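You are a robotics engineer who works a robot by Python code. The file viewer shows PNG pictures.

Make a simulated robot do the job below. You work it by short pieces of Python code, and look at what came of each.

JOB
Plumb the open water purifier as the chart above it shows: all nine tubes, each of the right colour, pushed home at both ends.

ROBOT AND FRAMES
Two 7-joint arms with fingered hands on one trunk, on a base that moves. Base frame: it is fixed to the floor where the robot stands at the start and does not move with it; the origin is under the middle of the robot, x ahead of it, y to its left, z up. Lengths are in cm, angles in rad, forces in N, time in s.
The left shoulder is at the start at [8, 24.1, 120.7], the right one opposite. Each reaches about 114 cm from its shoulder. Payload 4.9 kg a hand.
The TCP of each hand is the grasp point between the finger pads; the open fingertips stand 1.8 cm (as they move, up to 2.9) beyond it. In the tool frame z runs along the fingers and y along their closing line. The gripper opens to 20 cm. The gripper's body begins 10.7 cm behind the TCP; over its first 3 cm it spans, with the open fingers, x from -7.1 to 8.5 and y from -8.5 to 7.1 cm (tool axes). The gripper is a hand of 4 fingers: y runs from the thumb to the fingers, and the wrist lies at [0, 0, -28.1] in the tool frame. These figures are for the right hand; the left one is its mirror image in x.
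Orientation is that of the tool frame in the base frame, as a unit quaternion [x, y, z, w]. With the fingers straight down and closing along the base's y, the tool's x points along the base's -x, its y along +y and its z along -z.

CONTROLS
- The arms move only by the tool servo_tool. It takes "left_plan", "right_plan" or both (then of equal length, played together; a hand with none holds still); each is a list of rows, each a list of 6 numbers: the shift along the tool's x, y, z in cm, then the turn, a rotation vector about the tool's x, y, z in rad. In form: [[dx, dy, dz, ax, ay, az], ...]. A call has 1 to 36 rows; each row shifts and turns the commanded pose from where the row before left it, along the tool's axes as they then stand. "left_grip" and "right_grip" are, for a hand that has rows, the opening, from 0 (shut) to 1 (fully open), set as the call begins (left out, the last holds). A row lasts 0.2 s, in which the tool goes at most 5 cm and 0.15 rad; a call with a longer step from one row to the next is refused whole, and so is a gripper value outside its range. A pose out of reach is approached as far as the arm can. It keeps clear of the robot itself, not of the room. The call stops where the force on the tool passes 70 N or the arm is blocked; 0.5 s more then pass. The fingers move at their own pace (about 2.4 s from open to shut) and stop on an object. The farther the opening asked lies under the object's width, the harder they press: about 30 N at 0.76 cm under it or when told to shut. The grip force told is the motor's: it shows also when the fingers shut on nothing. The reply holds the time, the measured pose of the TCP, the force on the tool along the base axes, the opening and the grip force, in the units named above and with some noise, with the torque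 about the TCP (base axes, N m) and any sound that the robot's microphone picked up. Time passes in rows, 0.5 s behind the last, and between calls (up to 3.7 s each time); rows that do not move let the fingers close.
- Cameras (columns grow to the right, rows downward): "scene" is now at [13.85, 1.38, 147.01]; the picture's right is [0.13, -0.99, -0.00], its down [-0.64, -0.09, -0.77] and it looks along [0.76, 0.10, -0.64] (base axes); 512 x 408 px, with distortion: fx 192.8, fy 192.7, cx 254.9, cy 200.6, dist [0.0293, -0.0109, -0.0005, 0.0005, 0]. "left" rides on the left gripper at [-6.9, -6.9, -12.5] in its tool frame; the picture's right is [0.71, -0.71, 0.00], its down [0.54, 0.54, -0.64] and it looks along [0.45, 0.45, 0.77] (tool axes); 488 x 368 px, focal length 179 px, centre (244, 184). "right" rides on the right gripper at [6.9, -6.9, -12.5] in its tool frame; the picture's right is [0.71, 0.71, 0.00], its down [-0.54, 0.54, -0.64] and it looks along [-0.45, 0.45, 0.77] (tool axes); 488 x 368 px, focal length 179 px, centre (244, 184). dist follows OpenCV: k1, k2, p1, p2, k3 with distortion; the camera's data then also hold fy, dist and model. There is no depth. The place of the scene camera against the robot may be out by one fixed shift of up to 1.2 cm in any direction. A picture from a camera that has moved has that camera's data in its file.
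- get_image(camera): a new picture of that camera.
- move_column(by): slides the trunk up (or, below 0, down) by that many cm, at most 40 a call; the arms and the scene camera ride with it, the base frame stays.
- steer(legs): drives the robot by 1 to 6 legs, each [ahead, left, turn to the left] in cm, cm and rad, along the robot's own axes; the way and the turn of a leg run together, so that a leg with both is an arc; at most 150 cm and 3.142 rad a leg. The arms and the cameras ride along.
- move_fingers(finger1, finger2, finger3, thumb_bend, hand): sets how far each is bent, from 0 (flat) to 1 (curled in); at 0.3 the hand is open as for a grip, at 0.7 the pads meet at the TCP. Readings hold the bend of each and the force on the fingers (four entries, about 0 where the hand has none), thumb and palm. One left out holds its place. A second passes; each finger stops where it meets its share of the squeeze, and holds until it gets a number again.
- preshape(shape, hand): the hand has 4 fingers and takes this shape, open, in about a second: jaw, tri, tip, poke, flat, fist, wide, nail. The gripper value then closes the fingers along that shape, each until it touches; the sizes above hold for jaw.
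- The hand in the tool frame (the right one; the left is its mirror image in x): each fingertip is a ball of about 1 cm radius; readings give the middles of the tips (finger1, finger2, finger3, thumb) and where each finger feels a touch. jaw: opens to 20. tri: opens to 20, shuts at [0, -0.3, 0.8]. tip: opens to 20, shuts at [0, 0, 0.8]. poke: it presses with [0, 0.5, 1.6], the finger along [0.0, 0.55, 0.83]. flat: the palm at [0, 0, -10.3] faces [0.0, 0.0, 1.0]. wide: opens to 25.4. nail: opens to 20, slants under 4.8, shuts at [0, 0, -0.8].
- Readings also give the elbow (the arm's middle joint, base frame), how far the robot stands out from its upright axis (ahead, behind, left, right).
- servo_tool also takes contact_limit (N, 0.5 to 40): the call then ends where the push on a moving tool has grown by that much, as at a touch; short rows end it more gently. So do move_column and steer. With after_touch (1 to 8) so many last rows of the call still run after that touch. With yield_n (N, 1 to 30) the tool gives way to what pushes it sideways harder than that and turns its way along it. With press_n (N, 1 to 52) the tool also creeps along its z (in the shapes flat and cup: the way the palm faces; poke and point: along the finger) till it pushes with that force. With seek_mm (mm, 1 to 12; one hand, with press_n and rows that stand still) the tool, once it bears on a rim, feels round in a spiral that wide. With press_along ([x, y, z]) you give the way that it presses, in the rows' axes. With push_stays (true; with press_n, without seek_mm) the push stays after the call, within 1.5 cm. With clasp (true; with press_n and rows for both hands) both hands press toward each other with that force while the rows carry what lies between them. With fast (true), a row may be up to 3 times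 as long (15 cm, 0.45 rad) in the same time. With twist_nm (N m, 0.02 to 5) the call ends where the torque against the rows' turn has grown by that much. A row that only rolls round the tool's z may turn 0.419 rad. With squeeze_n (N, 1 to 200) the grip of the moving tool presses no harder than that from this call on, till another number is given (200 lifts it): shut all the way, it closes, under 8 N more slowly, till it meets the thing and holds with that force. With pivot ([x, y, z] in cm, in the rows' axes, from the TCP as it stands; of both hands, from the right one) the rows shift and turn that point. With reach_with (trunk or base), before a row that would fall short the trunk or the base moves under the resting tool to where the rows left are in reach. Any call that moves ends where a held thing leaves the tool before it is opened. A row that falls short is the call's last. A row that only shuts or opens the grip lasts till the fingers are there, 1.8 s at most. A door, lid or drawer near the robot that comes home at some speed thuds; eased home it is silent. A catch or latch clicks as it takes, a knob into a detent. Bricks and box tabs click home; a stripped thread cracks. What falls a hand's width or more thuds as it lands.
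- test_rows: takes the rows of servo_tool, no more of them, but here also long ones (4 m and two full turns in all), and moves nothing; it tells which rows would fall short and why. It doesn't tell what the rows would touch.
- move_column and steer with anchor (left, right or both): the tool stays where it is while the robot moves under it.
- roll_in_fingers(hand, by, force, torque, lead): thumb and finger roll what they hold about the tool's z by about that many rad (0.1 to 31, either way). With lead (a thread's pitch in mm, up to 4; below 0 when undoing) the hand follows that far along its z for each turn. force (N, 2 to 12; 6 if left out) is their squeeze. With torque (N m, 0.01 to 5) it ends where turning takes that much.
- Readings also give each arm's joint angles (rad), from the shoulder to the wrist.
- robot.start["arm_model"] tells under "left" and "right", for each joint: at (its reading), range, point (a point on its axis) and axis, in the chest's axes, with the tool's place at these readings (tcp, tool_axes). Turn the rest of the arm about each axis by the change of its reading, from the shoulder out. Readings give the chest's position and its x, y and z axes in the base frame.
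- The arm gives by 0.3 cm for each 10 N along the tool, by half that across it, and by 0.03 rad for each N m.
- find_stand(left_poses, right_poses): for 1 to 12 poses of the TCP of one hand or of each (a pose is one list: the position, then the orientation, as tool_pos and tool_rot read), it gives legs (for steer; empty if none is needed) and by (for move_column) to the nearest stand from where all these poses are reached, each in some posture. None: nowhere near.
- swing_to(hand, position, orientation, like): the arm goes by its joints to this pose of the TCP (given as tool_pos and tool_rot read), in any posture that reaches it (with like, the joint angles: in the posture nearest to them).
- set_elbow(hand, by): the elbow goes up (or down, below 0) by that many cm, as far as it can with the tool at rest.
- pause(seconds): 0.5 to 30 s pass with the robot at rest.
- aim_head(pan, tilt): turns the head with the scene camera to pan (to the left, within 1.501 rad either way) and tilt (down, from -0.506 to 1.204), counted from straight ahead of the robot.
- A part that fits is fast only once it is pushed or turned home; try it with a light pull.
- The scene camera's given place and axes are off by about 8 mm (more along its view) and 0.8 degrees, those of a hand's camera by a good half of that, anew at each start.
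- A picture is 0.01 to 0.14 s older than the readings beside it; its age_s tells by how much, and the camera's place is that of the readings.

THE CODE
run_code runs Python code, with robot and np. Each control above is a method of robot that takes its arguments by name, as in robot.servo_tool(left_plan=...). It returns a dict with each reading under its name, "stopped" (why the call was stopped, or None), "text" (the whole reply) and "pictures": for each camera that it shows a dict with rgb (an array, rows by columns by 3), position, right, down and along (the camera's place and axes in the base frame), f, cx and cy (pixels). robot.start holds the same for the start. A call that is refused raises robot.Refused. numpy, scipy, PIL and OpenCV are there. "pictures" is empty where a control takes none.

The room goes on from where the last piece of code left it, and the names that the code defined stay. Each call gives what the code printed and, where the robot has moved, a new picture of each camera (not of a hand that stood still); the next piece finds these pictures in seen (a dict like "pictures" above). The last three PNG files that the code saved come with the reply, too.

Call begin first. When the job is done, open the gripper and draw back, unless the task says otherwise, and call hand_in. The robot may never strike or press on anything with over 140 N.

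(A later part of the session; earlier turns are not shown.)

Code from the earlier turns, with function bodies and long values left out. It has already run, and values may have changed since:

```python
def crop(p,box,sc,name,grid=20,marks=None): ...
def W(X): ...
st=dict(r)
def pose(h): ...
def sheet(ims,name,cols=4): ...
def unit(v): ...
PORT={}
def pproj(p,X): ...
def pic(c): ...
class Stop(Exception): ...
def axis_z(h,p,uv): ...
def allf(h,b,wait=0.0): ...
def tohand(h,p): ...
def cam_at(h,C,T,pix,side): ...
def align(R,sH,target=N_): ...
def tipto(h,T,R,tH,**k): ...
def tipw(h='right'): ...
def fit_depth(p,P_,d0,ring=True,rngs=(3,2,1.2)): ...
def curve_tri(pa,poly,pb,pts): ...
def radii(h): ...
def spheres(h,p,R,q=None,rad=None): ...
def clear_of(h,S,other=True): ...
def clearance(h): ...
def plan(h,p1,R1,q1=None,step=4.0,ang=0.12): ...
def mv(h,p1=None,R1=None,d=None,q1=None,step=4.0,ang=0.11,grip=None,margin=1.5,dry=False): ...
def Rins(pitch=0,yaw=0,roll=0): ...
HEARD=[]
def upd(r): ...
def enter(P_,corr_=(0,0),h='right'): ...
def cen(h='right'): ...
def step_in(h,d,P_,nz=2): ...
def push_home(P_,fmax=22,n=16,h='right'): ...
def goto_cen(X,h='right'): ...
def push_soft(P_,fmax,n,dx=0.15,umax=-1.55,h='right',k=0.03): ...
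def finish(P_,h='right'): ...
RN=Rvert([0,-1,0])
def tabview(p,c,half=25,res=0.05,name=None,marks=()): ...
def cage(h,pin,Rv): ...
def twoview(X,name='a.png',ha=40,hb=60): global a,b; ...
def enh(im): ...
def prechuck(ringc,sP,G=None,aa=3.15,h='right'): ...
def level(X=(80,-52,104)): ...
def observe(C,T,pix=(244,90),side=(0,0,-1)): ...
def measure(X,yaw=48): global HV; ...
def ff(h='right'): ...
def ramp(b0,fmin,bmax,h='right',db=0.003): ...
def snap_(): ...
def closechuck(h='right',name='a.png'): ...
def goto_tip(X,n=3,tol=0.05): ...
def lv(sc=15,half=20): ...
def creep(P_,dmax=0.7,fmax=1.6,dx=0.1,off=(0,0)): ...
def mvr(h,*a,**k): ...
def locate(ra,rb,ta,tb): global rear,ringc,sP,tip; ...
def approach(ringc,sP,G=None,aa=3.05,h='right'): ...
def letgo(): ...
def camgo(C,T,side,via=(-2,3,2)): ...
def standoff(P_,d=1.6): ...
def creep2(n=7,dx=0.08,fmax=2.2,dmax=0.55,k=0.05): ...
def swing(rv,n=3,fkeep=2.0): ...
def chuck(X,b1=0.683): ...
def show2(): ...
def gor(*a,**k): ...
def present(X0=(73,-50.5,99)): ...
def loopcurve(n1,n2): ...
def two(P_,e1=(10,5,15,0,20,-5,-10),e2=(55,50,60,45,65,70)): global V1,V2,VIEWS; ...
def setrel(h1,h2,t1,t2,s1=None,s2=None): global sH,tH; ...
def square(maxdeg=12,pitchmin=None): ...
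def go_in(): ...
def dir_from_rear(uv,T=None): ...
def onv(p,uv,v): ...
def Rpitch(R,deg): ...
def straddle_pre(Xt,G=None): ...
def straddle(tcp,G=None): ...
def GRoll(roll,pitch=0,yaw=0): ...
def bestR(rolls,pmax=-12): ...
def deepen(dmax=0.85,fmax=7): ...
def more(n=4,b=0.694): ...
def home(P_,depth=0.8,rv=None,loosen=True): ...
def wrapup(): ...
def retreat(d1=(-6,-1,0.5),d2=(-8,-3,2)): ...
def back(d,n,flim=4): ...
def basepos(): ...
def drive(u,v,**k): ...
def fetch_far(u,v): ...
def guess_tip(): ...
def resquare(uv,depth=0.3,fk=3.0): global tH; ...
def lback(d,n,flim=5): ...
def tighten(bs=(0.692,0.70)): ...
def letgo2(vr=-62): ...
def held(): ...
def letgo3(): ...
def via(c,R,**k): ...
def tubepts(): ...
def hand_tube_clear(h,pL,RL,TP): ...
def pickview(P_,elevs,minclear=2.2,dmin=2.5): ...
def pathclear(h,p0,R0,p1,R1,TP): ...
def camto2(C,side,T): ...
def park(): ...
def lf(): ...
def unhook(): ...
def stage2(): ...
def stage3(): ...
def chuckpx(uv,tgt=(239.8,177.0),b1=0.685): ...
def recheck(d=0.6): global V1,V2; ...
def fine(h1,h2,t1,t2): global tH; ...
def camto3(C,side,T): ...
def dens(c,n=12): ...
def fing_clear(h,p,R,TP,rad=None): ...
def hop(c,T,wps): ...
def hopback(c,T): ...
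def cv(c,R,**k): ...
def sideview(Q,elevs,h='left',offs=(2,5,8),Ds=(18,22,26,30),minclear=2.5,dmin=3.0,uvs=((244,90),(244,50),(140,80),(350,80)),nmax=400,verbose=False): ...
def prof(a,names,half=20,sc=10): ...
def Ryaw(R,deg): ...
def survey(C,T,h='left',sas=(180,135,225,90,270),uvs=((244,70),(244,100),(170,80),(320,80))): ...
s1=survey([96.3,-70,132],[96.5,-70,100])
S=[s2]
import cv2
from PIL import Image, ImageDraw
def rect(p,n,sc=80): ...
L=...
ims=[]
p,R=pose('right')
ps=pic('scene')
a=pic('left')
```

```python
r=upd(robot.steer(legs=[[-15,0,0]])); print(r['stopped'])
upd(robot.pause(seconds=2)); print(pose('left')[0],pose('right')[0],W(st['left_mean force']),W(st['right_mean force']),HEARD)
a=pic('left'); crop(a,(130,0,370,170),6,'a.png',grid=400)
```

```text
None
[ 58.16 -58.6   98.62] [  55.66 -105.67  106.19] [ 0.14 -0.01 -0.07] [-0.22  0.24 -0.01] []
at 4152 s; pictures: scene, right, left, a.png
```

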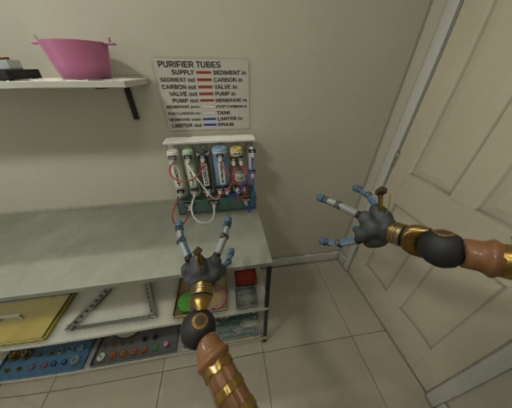

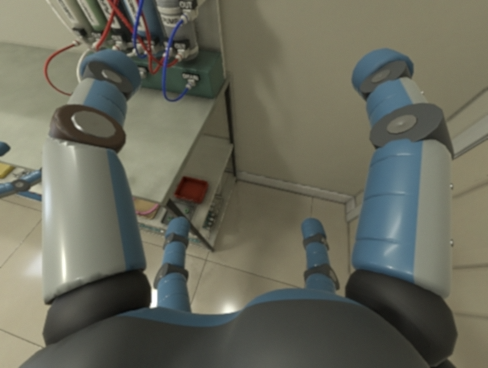

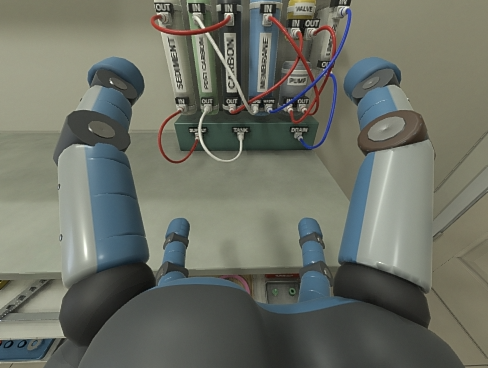

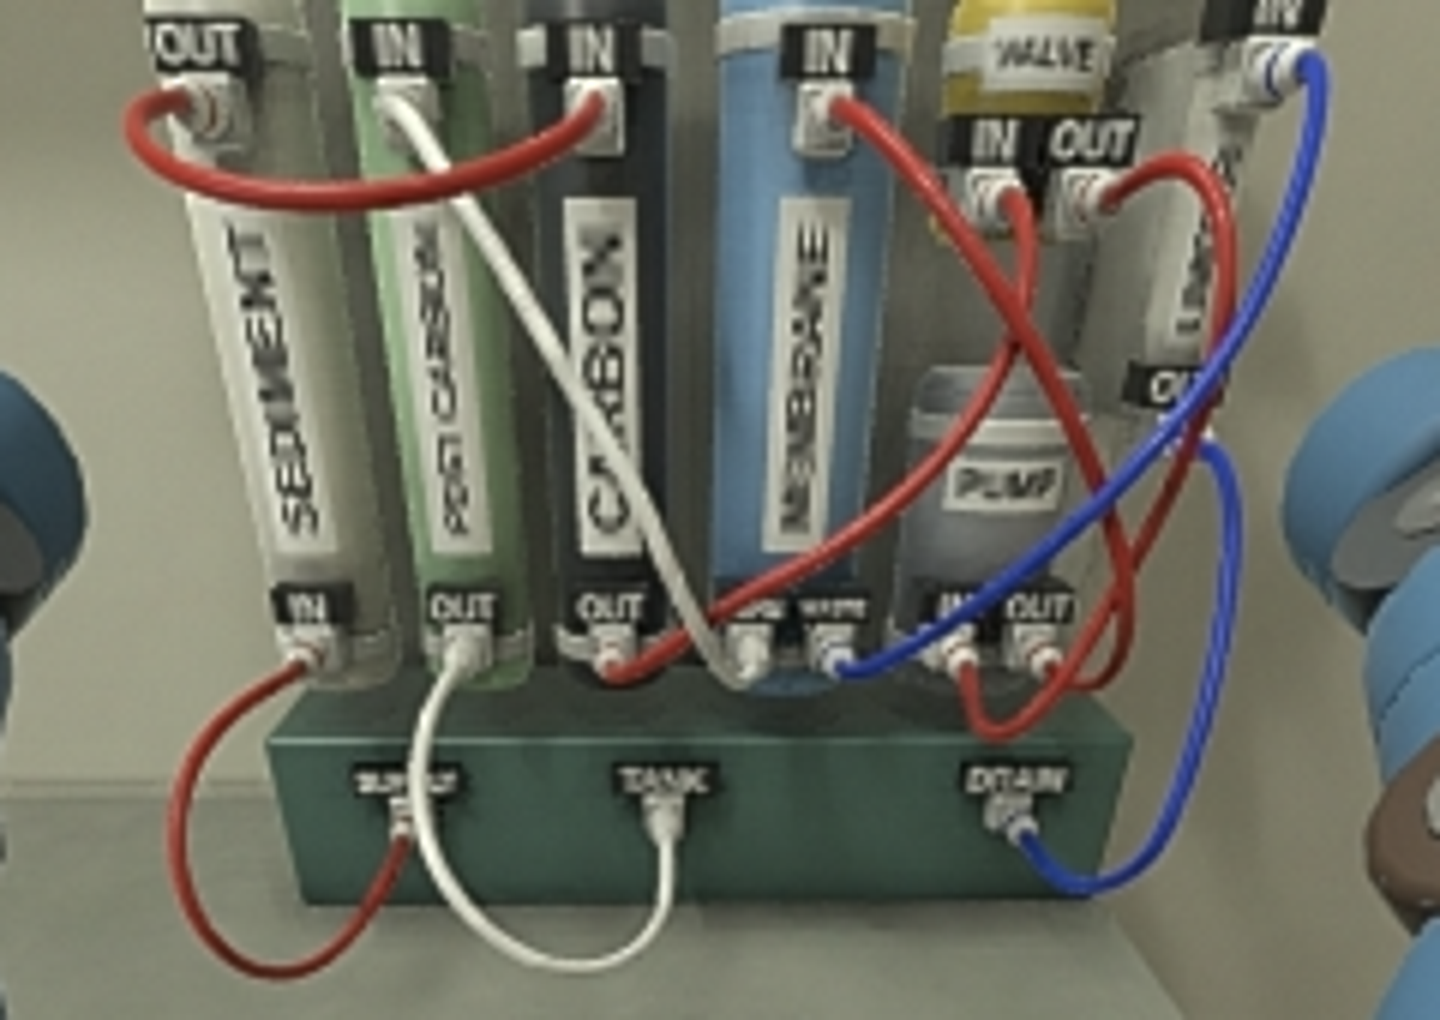

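Request:
hand_in()

```text
Handed in.
```

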